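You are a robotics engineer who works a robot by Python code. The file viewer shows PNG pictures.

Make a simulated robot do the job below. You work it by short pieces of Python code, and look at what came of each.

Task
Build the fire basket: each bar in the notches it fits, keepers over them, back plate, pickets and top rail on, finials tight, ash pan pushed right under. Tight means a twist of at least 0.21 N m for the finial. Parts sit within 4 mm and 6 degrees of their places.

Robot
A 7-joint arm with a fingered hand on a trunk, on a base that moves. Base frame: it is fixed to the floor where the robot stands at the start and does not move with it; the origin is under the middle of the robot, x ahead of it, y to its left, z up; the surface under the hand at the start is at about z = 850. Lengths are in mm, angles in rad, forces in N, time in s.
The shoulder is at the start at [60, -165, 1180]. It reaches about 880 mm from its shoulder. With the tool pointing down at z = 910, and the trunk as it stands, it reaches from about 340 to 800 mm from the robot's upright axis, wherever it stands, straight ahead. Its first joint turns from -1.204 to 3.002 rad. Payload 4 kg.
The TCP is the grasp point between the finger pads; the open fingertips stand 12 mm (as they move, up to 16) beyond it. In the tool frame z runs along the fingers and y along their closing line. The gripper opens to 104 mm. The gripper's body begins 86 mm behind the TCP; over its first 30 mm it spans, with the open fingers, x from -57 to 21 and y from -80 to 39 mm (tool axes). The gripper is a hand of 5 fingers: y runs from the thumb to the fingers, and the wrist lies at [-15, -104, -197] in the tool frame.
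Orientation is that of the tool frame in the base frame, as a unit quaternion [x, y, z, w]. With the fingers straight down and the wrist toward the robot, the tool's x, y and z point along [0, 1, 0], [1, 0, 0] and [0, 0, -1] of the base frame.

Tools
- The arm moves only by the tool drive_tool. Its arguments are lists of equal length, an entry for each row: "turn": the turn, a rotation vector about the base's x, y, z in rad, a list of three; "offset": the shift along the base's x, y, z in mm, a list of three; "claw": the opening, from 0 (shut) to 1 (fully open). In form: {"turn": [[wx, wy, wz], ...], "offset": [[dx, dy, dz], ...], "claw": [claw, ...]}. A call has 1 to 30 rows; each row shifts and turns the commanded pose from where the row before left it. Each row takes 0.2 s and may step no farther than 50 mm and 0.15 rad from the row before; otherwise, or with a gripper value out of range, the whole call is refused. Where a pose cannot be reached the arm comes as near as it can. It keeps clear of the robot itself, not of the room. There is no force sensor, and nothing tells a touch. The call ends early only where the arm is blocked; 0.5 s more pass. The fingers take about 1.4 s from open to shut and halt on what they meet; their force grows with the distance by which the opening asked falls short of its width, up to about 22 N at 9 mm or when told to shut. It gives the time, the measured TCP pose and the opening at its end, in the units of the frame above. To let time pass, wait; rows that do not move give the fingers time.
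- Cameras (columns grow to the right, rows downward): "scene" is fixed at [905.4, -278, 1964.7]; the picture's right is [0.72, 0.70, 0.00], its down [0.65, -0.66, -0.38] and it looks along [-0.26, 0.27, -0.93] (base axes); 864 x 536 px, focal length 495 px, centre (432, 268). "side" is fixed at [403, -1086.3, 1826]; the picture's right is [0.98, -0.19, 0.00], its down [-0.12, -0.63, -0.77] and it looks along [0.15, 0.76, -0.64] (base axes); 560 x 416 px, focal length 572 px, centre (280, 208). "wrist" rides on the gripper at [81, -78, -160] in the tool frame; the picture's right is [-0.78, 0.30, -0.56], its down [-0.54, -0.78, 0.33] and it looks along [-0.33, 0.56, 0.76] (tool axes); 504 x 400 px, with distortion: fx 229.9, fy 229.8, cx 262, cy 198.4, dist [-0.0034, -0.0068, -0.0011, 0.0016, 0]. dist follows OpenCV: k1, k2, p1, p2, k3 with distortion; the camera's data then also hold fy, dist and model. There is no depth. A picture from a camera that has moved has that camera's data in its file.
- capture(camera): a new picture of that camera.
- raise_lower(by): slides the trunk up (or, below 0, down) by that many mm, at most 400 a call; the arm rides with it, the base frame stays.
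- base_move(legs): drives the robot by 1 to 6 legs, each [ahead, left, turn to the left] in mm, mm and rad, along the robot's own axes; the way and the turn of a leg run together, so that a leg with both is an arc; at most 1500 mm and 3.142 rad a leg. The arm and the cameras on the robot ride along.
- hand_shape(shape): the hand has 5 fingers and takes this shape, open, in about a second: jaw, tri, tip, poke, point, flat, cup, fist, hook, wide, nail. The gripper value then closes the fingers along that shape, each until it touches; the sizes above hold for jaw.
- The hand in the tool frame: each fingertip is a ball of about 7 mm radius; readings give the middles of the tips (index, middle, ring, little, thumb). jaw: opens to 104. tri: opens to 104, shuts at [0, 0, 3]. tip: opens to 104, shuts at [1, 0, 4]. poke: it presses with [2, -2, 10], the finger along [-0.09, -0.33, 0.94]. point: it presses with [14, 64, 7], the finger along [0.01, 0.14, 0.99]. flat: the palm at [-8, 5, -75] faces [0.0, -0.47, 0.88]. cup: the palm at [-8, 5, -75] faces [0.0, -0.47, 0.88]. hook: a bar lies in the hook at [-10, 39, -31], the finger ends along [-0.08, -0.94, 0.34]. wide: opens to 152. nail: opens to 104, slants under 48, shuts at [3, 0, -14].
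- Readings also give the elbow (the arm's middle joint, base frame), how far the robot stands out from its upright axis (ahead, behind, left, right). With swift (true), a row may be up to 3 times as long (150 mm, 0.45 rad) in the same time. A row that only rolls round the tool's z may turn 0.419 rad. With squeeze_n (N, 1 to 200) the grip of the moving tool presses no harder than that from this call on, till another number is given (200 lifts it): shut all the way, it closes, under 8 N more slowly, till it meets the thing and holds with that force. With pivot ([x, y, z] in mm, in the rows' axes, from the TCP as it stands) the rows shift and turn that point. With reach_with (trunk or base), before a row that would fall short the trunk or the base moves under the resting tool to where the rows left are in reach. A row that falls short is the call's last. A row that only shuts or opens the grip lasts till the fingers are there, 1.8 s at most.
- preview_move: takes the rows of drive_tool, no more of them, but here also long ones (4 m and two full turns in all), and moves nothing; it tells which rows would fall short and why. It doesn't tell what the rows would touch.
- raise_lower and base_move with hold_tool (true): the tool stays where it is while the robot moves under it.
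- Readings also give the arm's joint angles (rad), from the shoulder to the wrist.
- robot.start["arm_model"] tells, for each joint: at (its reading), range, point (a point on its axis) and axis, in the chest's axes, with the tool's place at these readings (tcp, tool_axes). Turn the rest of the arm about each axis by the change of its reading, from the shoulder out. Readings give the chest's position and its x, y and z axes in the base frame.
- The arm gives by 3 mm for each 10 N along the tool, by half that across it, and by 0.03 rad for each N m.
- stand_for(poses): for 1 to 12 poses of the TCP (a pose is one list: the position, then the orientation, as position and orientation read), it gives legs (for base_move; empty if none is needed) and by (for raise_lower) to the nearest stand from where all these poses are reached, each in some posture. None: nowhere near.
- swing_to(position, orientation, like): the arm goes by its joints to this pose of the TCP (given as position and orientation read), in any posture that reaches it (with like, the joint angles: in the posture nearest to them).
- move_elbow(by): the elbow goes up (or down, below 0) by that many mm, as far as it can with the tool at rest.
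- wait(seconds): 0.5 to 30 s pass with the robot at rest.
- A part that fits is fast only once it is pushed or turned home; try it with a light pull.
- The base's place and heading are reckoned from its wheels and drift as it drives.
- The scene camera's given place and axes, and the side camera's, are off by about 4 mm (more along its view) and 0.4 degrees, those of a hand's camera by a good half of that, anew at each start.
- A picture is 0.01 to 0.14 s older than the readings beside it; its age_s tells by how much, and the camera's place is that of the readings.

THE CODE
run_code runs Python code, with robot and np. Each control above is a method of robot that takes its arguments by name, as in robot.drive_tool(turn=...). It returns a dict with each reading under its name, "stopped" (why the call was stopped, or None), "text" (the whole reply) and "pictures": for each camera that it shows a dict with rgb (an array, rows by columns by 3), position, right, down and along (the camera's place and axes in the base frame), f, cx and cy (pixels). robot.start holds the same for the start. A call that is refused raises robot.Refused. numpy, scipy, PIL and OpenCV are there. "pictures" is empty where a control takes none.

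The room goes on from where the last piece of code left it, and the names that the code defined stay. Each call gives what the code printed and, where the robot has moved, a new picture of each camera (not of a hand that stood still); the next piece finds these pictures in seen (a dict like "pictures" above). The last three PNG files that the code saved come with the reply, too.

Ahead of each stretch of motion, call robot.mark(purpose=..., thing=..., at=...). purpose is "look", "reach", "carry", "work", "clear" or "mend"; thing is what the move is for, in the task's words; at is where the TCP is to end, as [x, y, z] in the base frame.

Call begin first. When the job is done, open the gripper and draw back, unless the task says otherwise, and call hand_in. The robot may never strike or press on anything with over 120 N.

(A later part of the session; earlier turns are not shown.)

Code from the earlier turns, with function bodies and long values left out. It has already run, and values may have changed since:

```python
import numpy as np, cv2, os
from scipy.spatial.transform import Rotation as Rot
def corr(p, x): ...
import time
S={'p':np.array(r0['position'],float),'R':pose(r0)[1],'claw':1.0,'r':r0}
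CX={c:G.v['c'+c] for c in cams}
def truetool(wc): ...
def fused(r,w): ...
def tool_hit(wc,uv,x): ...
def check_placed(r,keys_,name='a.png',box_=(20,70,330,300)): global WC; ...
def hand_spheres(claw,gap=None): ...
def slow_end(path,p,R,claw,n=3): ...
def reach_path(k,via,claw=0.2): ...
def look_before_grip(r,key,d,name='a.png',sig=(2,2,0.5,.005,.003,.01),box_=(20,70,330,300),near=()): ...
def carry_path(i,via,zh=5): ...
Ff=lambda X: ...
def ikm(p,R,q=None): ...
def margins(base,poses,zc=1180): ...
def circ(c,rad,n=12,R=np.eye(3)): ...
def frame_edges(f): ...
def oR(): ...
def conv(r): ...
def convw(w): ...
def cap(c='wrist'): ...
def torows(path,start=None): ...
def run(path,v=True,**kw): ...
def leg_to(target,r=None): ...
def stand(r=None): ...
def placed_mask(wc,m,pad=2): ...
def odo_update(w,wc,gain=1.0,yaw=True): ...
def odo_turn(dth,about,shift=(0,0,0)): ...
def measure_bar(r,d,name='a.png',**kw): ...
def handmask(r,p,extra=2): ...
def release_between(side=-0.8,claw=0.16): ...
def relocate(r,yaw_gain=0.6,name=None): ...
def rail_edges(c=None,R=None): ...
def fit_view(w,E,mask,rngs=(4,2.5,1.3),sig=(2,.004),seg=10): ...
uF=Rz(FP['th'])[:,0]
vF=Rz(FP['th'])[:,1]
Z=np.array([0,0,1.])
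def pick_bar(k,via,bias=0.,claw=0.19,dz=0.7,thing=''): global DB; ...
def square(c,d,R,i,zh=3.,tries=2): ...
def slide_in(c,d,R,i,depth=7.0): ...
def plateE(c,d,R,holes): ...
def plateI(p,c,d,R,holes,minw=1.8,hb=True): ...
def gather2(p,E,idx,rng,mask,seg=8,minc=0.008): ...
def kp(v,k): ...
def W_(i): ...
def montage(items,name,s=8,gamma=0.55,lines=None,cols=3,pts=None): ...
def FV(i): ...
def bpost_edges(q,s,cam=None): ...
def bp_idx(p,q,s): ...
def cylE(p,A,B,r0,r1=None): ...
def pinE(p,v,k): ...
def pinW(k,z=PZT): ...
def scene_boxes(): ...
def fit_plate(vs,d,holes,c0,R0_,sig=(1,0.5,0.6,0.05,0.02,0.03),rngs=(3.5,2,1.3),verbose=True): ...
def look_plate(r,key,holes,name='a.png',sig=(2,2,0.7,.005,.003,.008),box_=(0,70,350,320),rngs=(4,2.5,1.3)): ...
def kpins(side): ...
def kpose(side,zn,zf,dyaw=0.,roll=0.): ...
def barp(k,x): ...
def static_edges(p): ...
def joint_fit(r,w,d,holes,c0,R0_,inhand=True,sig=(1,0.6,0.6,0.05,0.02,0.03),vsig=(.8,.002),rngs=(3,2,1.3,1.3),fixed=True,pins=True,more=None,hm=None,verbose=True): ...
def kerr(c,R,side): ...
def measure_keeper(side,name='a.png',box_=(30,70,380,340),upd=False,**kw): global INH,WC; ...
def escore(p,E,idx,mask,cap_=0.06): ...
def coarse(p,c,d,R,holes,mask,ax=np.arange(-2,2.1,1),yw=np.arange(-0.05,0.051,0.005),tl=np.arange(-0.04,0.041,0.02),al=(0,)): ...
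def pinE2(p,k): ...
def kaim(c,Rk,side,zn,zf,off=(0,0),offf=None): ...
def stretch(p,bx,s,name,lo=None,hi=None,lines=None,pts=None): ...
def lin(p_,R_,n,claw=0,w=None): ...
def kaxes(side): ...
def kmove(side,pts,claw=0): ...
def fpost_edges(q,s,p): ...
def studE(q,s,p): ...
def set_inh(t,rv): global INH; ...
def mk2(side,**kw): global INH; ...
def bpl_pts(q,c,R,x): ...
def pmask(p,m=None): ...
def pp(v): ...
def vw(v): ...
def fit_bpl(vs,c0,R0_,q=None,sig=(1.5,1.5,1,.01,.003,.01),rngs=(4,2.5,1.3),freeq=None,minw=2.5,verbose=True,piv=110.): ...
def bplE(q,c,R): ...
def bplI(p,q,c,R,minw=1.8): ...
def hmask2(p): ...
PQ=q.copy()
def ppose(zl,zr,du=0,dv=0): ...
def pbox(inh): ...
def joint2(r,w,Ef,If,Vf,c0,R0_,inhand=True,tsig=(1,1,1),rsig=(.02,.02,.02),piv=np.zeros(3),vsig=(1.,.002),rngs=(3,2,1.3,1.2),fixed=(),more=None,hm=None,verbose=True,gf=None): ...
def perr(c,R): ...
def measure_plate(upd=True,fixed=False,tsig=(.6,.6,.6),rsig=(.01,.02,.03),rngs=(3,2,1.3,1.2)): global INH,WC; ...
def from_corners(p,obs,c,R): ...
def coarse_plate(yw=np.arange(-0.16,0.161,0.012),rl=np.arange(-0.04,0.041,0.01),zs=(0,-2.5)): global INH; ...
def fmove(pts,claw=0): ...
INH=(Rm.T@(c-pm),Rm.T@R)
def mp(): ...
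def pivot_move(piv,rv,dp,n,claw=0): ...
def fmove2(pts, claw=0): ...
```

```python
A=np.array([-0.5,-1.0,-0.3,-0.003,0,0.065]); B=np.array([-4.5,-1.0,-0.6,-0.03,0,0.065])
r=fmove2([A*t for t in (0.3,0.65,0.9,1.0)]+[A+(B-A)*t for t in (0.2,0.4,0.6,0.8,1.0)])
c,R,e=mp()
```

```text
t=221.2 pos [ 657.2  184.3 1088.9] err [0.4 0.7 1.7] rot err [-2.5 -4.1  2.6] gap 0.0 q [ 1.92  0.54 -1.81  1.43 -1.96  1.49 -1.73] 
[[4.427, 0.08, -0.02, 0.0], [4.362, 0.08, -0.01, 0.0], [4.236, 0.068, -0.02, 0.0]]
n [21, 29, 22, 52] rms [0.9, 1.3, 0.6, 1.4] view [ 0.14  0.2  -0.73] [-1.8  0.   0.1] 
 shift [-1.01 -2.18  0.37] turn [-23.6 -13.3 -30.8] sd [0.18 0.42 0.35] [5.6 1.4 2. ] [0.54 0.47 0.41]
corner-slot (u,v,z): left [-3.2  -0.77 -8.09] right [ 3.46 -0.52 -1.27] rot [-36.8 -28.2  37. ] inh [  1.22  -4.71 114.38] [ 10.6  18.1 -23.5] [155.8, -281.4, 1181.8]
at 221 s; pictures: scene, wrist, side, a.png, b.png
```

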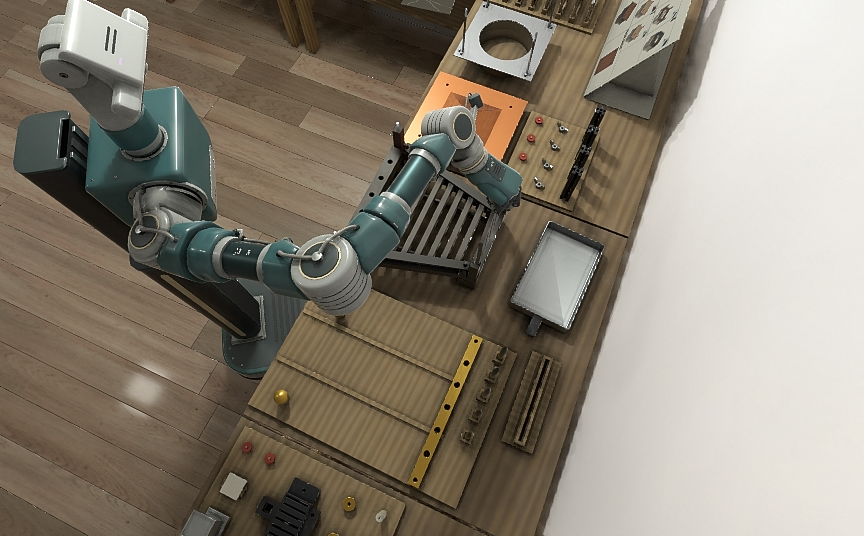

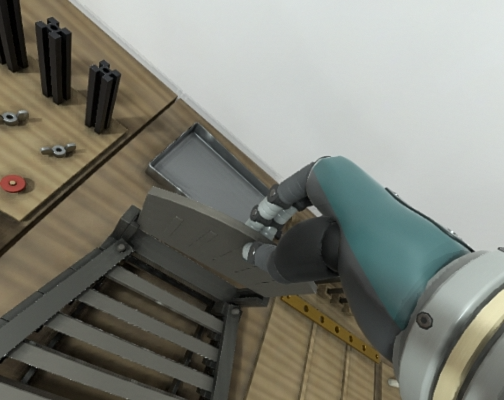

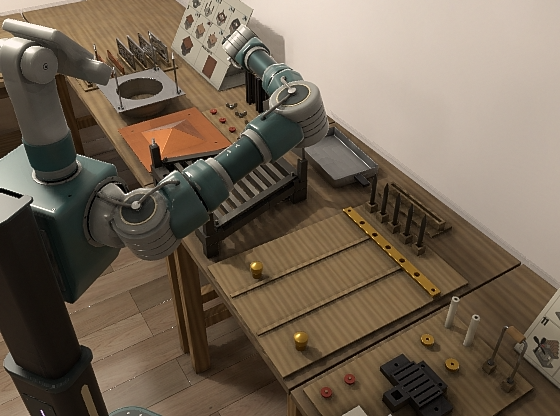

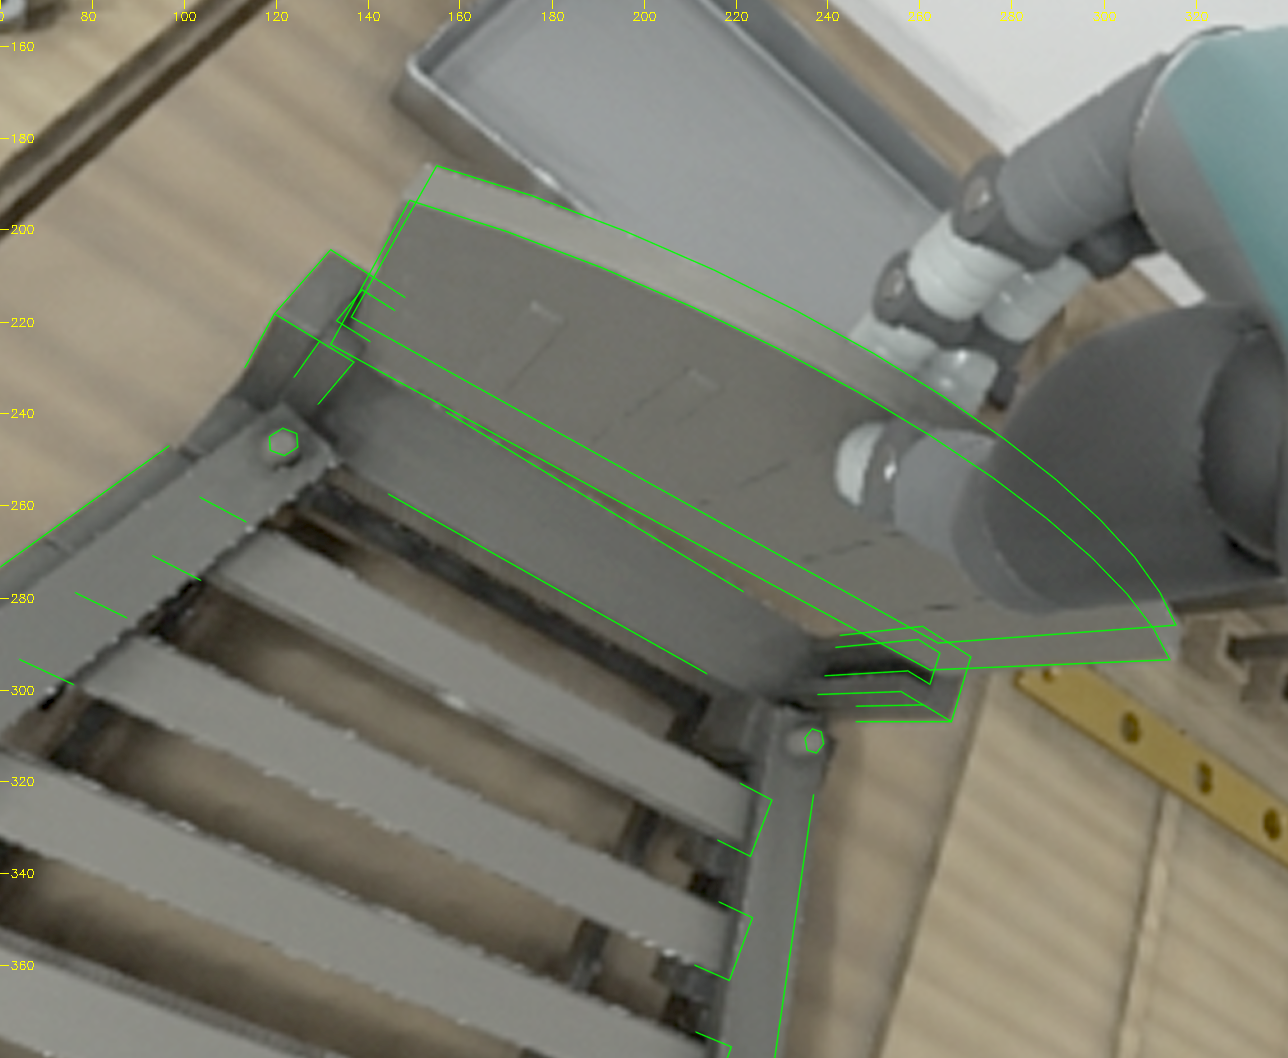

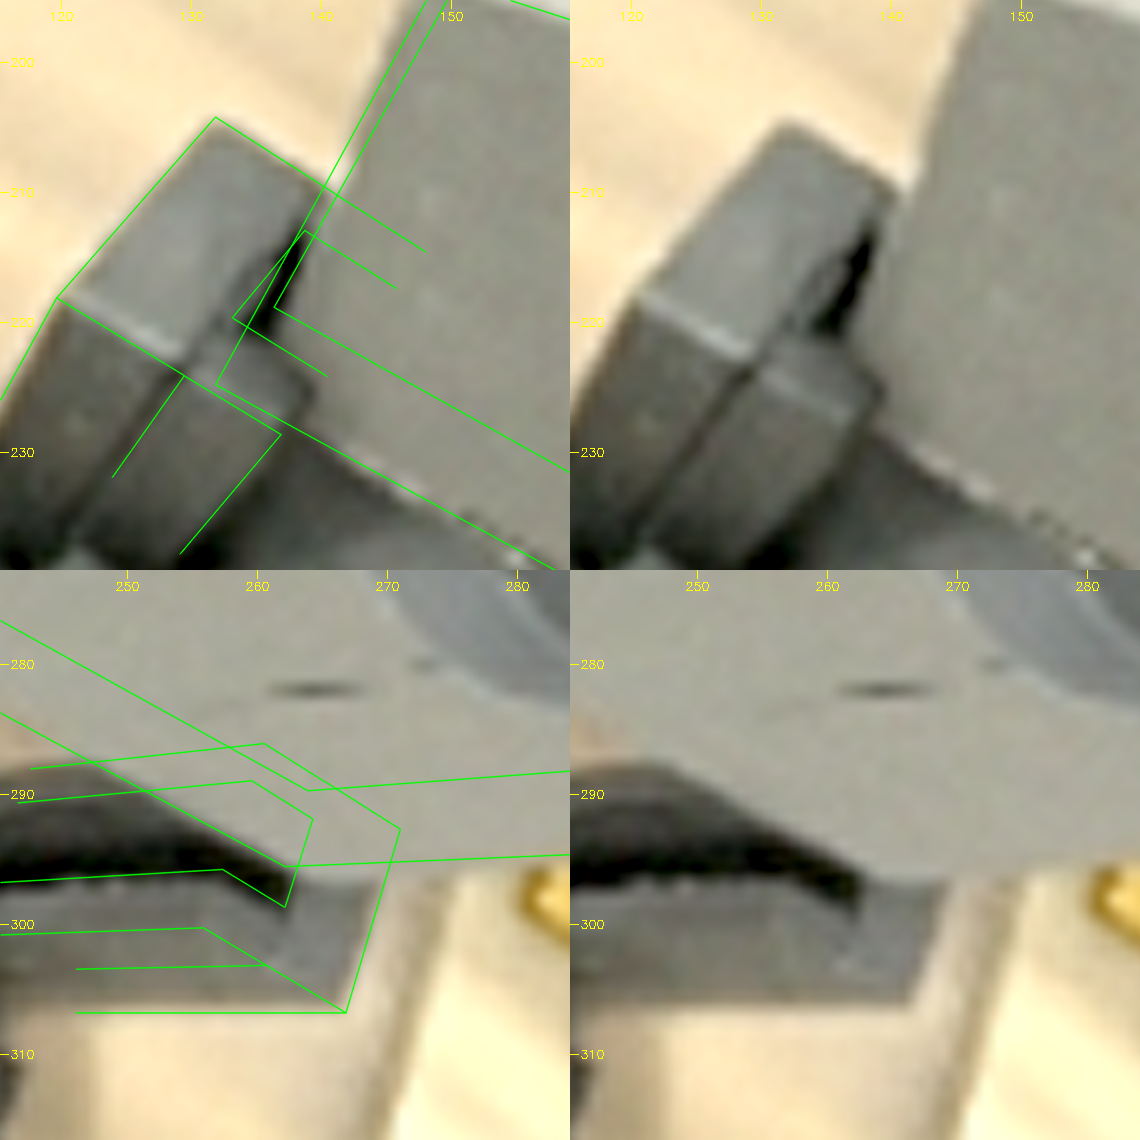

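```python
from scipy.optimize import minimize
def coarse_plate2(N=1500,sig=(1.0,0.6,0.8,0.035,0.025,0.04),seed=0):
    global INH
    r=S['r']; w,_=cap(); w=fused(r,w); wc=corr(w,CX['wrist']); pm,Rm=truetool(wc); c,R=pm+Rm@INH[0],Rm@INH[1]; hm=hmask2(w)
    idx=bplI(wc,PQ,c,R,2.5); rg=np.random.default_rng(seed)
    def P(x):
        R1=R@Rot.from_rotvec(x[3:]).as_matrix(); return c+R[:,2]*110+R@[x[1],x[0],x[2]]-R1[:,2]*110,R1
    def sc(x):
        E=bplE(PQ,*P(x))[idx]; return escore(wc,E[:12],range(min(12,len(idx))),hm)+escore(wc,E[12:24],range(len(idx[12:24])),hm)+escore(wc,E[24:],range(len(idx[24:])),hm)
    sig=np.array(sig); mu=np.zeros(6); sg=sig.copy()
    for it in range(6):
        X=mu+rg.normal(size=(N//6,6))*sg; s=np.array([sc(x)-0.05*np.sum((x/sig)**2) for x in X]); o=np.argsort(-s)[:20]
        mu=X[o].mean(0); sg=X[o].std(0)*1.2+sig*0.05; print(it,s[o[0]].round(2),np.round(X[o[0]],3))
    c,R=P(X[o[0]]); INH=(Rm.T@(c-pm),Rm.T@R)
t0=time.time(); coarse_plate2(); print(time.time()-t0)
c,R,e=measure_plate(rngs=(2.5,1.5,1.2),tsig=(.8,1.5,.5),rsig=(.01,.02,.03),fixed=False)
```

```text
0 5.98 [ 0.957 -0.068  0.335 -0.013  0.002 -0.012]
1 6.0 [ 0.012 -0.156  0.82  -0.012  0.001 -0.008]
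2 6.12 [ 0.459  0.594 -0.01  -0.026  0.002 -0.002]
3 6.21 [ 1.178e+00  2.510e-01 -1.700e-02 -2.900e-02 -1.000e-03 -4.000e-03]
4 6.27 [ 1.067 -0.048  0.953 -0.033 -0.002 -0.008]
5 6.33 [ 1.212 -0.109  0.383 -0.033 -0.003 -0.006]
6.52258038520813
n [22, 28, 22, 52] rms [0.8, 1.2, 0.6, 1.2] view [ 0.05  0.21 -0.46] [-2.  -0.3  0.2] 
 shift [ 0.42  0.52 -0.76] turn [-6.5  4.8 -5.3] sd [0.17 0.36 0.37] [4.8 1.3 1.6] [0.54 0.47 0.42]
corner-slot (u,v,z): left [ -1.74  -3.57 -12.18] right [ 2.63 -2.98  1.83] rot [-76.3 -27.5  25. ] inh [ -1.42  -4.6  114.71] [-29.3  19.9 -34.5] [155.8, -281.4, 1181.8]
at 221 s; pictures: a.png, b.png
```

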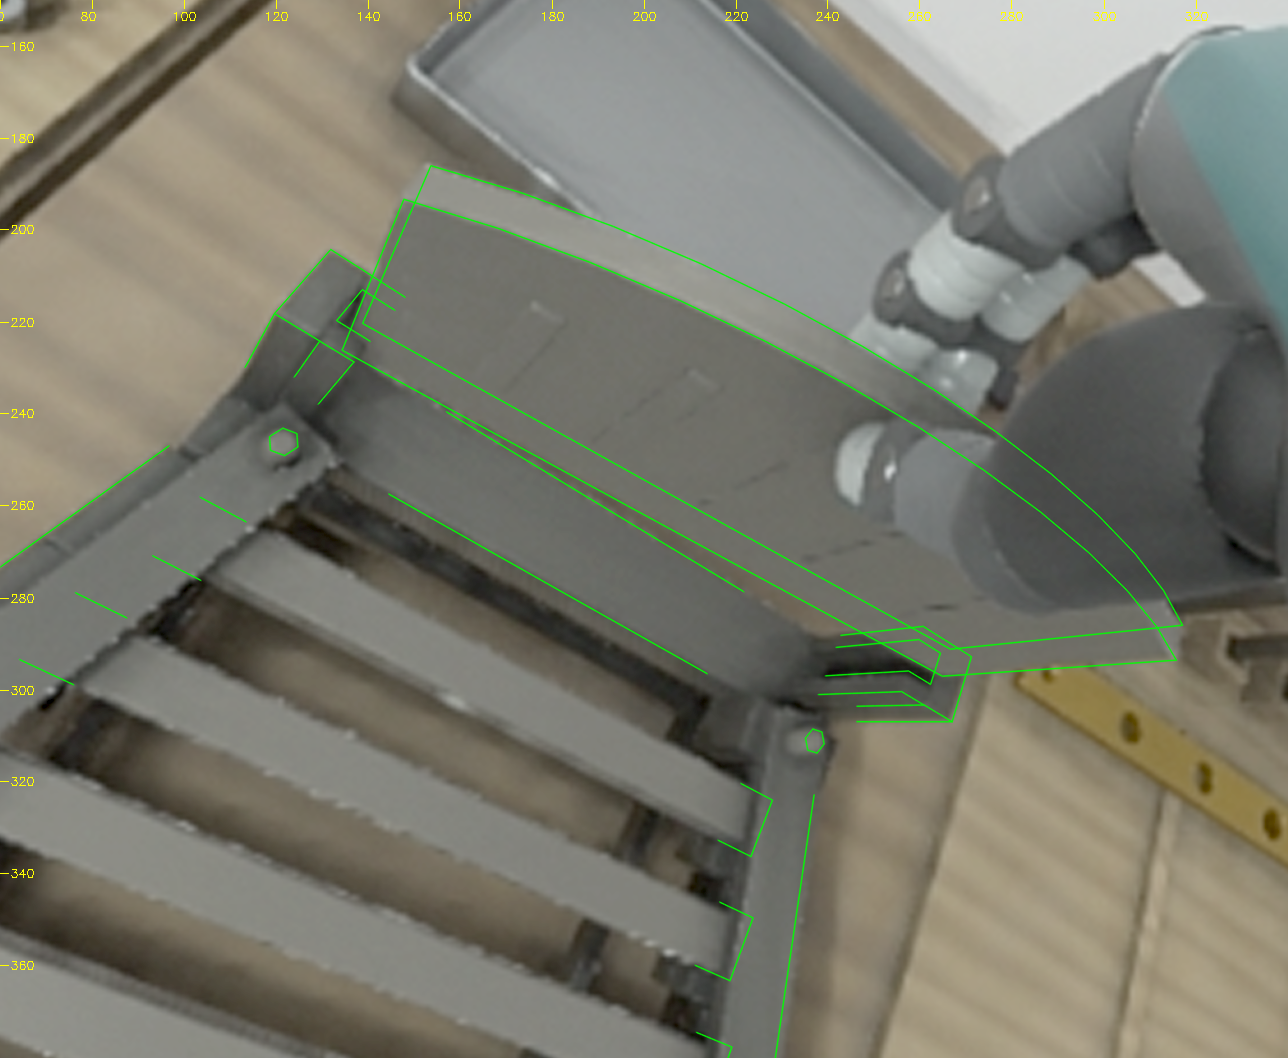

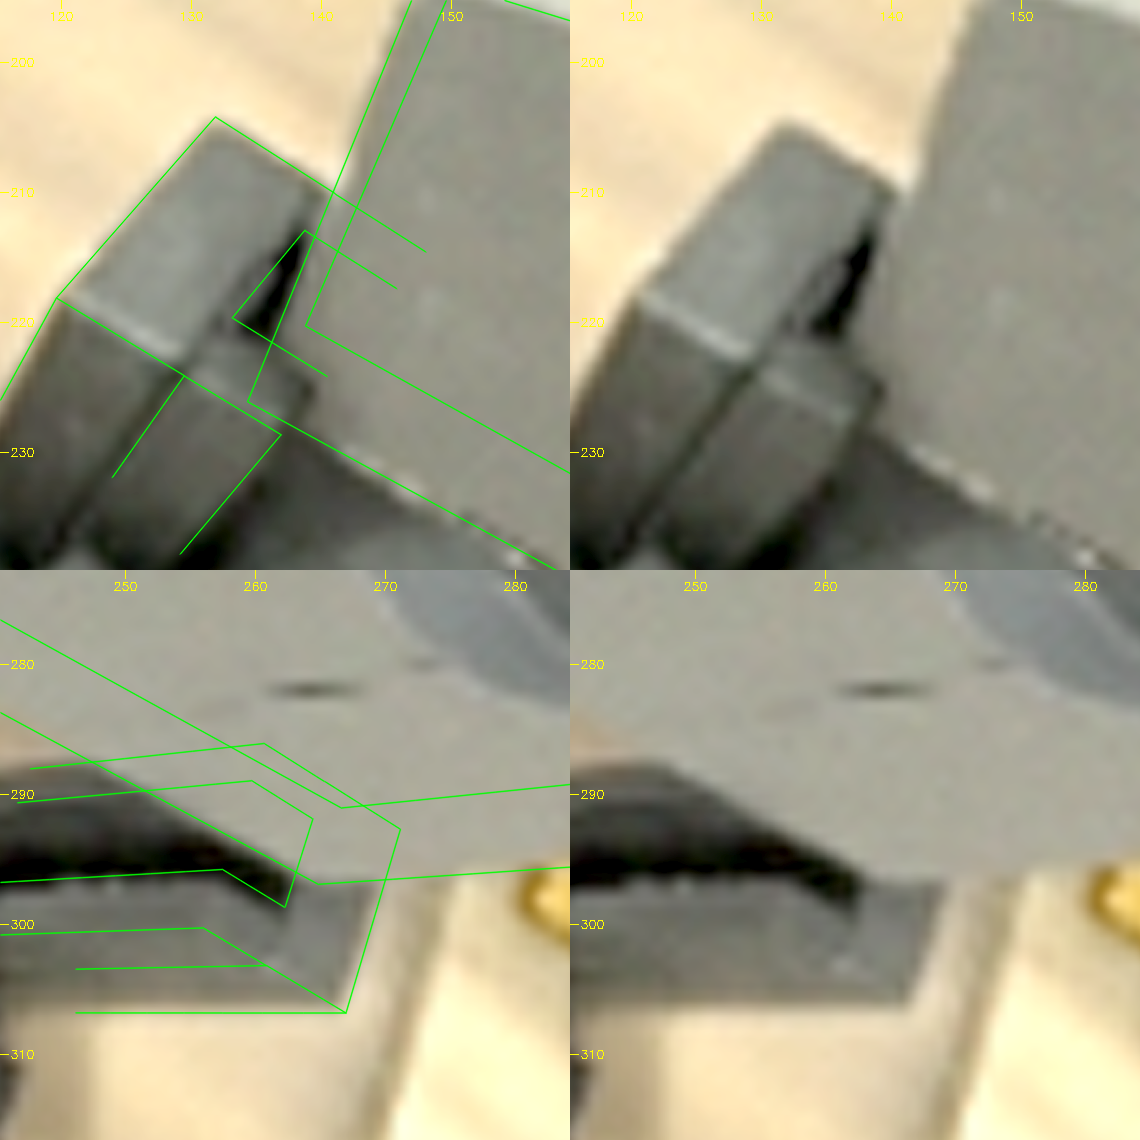

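```python
def mp():
    time.sleep(0.4); coarse_plate2(N=1800,sig=(1.0,0.6,0.8,0.03,0.025,0.05))
    return measure_plate(rngs=(2.5,1.5,1.2),tsig=(.8,1.5,.5),rsig=(.01,.02,.03),fixed=False)
A=np.array([0,3.3,0.9,0,0,0])
r=fmove2([A*t for t in (0.25,0.5,0.7,0.85,1.0)])
c,R,e=mp()
```

```text
t=222.7 pos [ 655.2  185.9 1089.7] err [-0.4 -0.8  1.6] rot err [-0.3 -0.8 -0.1] gap 0.1 q [ 1.92  0.53 -1.81  1.42 -1.96  1.49 -1.73] 
0 5.76 [ 0.071 -0.697  0.218 -0.023  0.01  -0.016]
1 6.19 [-1.068  0.084 -0.499 -0.008  0.01  -0.01 ]
2 6.19 [-0.607 -0.544 -0.273 -0.011  0.003 -0.014]
3 6.27 [-1.208 -0.159 -0.641 -0.002  0.004 -0.01 ]
4 6.29 [-0.749 -0.502  0.317 -0.009  0.006 -0.006]
5 6.31 [-0.629 -0.401 -0.003 -0.008  0.006 -0.007]
n [22, 23, 21, 50] rms [0.9, 1.4, 0.4, 1.2] view [ 0.1  -0.65 -0.15] [-0.5  0.4  0.3] 
 shift [ 0.05 -0.92 -0.74] turn [ 9.9 -2.1 -1.3] sd [0.17 0.29 0.38] [4.6 1.4 1.6] [0.56 0.49 0.47]
corner-slot (u,v,z): left [ -2.39  -1.28 -11.23] right [ 0.17 -0.77  2.17] rot [-73.2 -23.4  14.9] inh [ -2.85  -5.43 115.39] [-27.8  23.3 -43. ] [156.1, -281.3, 1181.8]
at 223 s; pictures: scene, wrist, side, a.png, b.png
```

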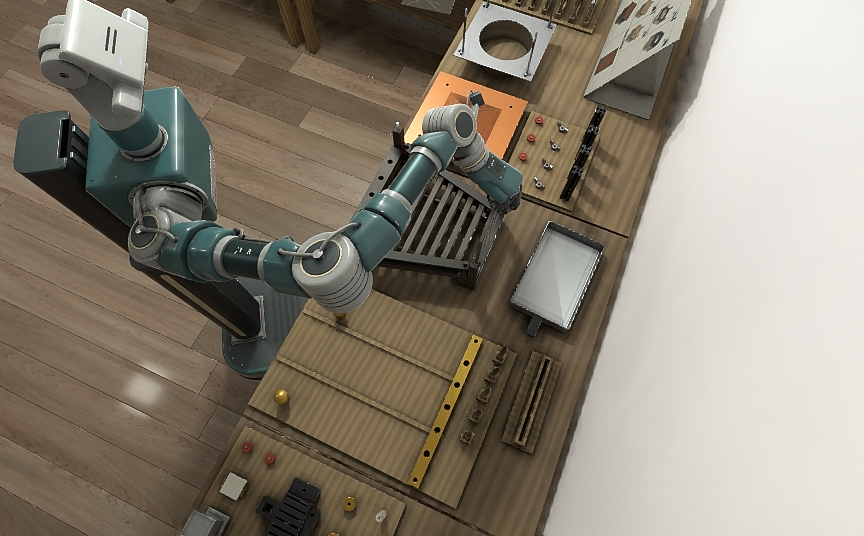

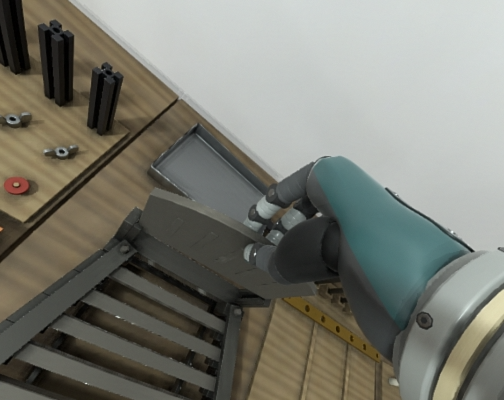

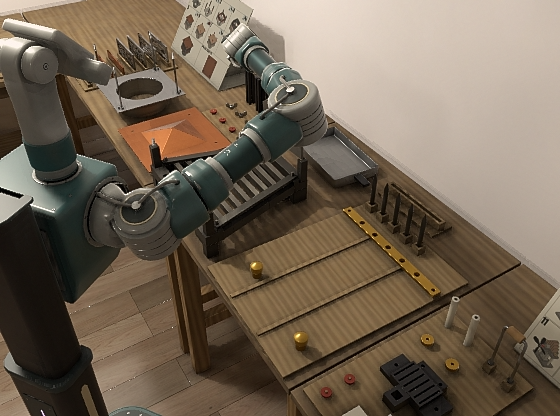

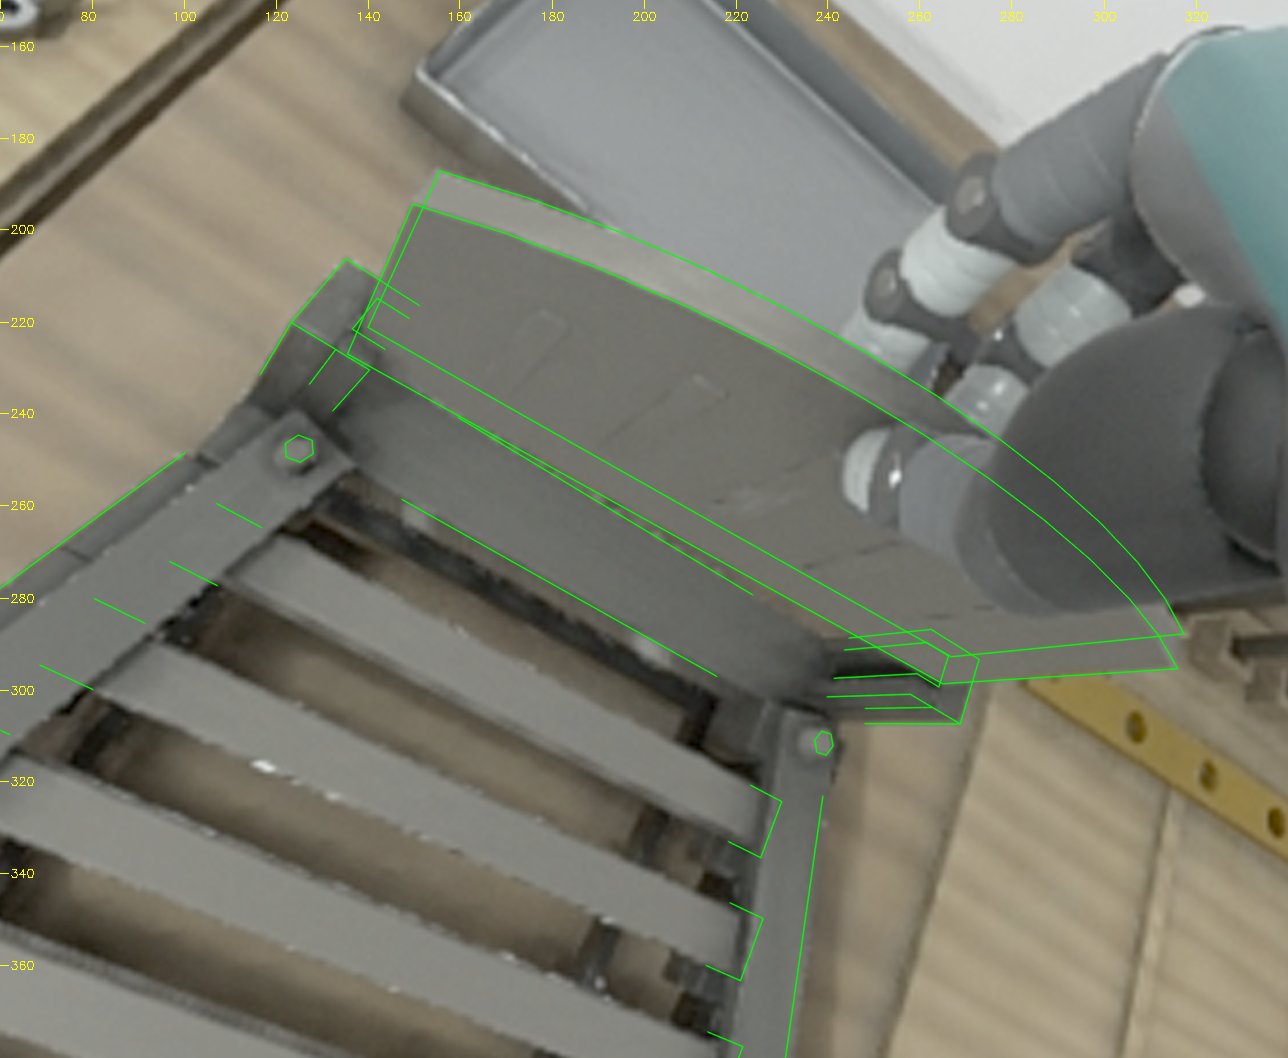

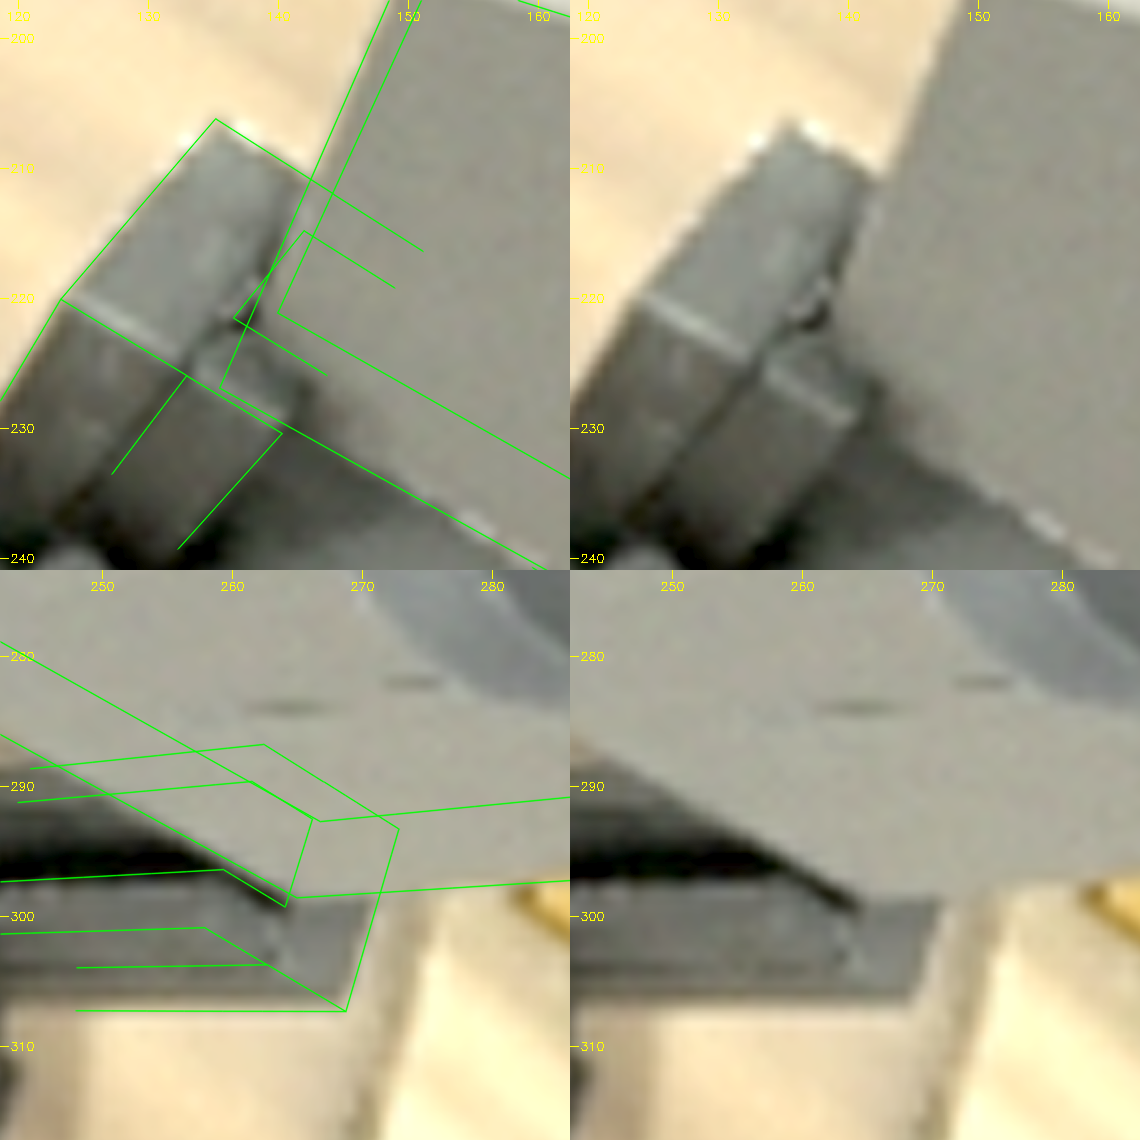

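```python
A=np.array([-0.5,2.0,0.4,-0.004,0,0])
r=fmove2([A*t for t in (0.35,0.7,1.0)])
c,R,e=mp()
```

```text
t=224.0 pos [ 655.1  188.  1089.9] err [ 0.6 -0.4  1.4] rot err [-2.3  3.  -3.5] gap 0.0 q [ 1.92  0.52 -1.81  1.41 -1.96  1.5  -1.72] 
0 6.05 [ 1.081e+00  7.700e-01 -4.320e-01  3.000e-03  1.400e-02 -1.000e-03]
1 6.04 [-0.336  0.092  0.111  0.025  0.003  0.006]
2 6.09 [0.758 0.465 0.428 0.009 0.012 0.004]
3 6.27 [ 0.099  0.304 -0.159  0.011  0.006  0.008]
4 6.26 [-0.122  0.53   0.084  0.009  0.008  0.006]
5 6.26 [ 0.029  0.462 -0.317  0.009  0.008  0.002]
n [22, 24, 22, 48] rms [0.7, 1.3, 0.5, 1.0] view [0.01 0.19 0.67] [-1.   0.6 -0.2] 
 shift [ 0.31  0.28 -0.71] turn [-3.3  1.5 -0.5] sd [0.18 0.33 0.39] [4.4 1.3 1.6] [0.54 0.48 0.44]
corner-slot (u,v,z): left [ -2.64   0.29 -13.3 ] right [-1.14  0.72 -0.96] rot [-67.5  -9.9   8.6] inh [ -1.86  -5.7  116.42] [-21.5  32.9 -41.4] [156.4, -281.8, 1181.8]
at 224 s; pictures: scene, wrist, side, a.png, b.png
```

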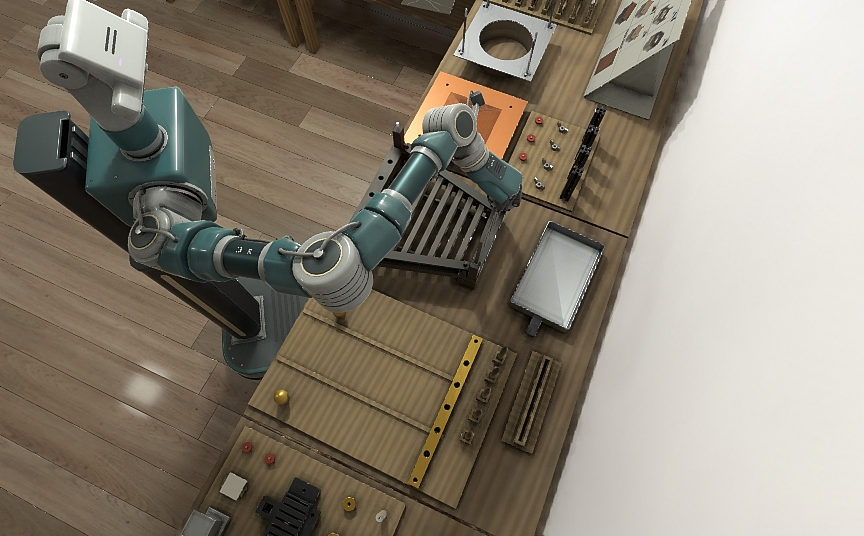

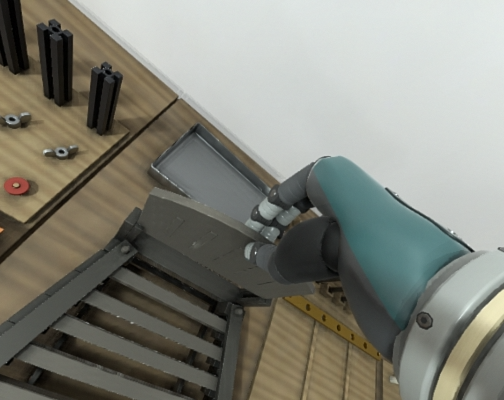

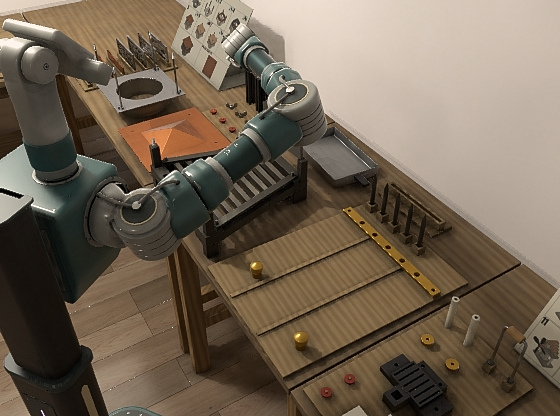

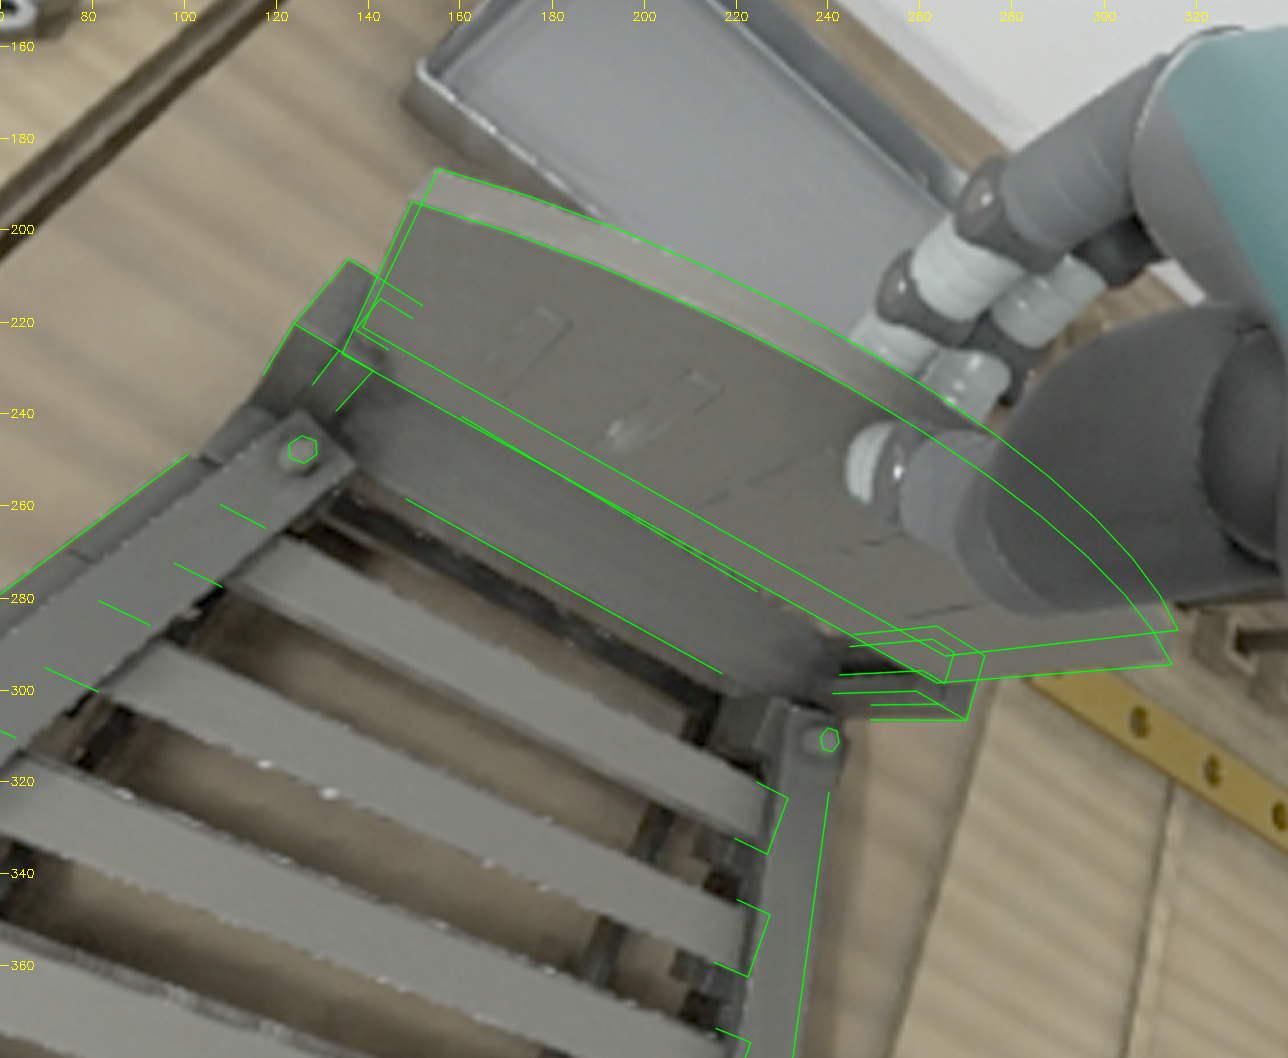

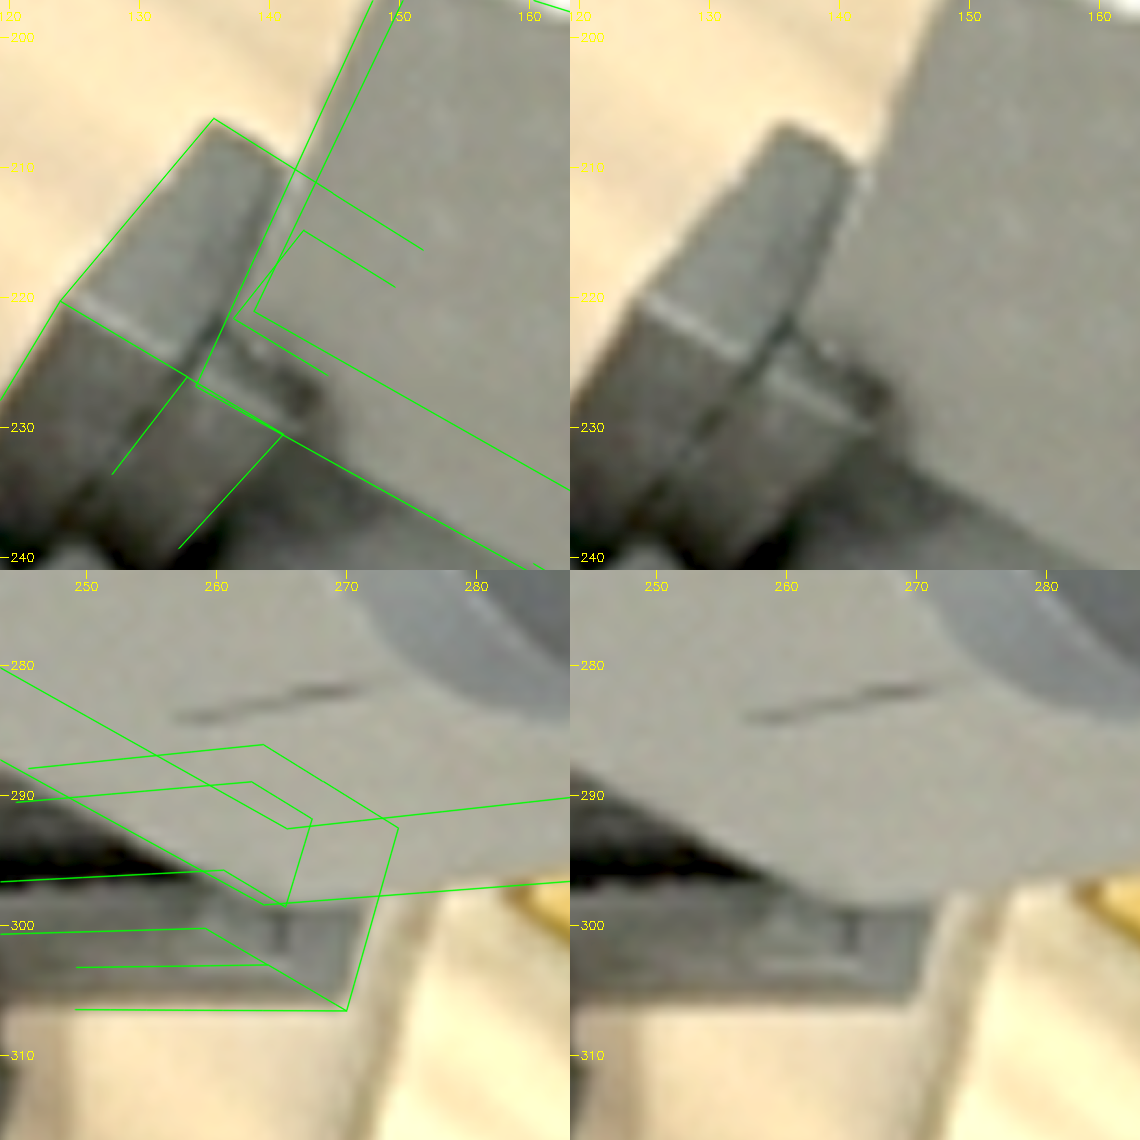

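```python
r=fmove2([(0,0,-2.5,0,0,0),(0.3,-0.8,-6,0.002,0,0.005),(0.8,-2.5,-10.5,0.005,0,0.015),(1.3,-4.2,-15,0.008,0,0.025),(1.6,-5.0,-18,0.01,0,0.03)])
c,R,e=mp()
```

```text
t=225.6 pos [ 660.4  183.7 1071.7] err [ 2.7 -0.6  1.2] rot err [-4.7 -0.5 -2.8] gap 0.3 q [ 1.9   0.56 -1.82  1.46 -1.98  1.45 -1.69] 
0 6.36 [ 0.331 -0.732 -0.859  0.042  0.007  0.005]
1 6.12 [-1.203 -0.891 -1.455  0.035  0.    -0.009]
2 6.53 [ 0.541 -0.501 -1.728  0.017  0.005 -0.004]
3 6.67 [ 0.46  -0.961 -0.769  0.021  0.004  0.001]
4 6.66 [-6.160e-01 -1.147e+00 -1.452e+00  3.900e-02  1.000e-03 -4.000e-03]
5 6.7 [ 0.578 -0.943 -0.97   0.031  0.004 -0.003]
n [21, 25, 21, 54] rms [0.8, 1.8, 0.6, 1.0] view [-0.13  0.03 -0.94] [-2.4 -0.1  1.1] 
 shift [-0.17 -1.19 -0.41] turn [10.2 -1.5  3.1] sd [0.18 0.29 0.36] [4.4 1.2 1.6] [0.54 0.47 0.4 ]
corner-slot (u,v,z): left [ -3.65   2.96 -25.23] right [ -0.62   2.99 -25.65] rot [ 2.4 -8.2 16.6] inh [  2.1   -7.   117.78] [ 20.2  34.6 -41.9] [156.3, -281.5, 1181.8]
at 226 s; pictures: scene, wrist, side, a.png, b.png
```

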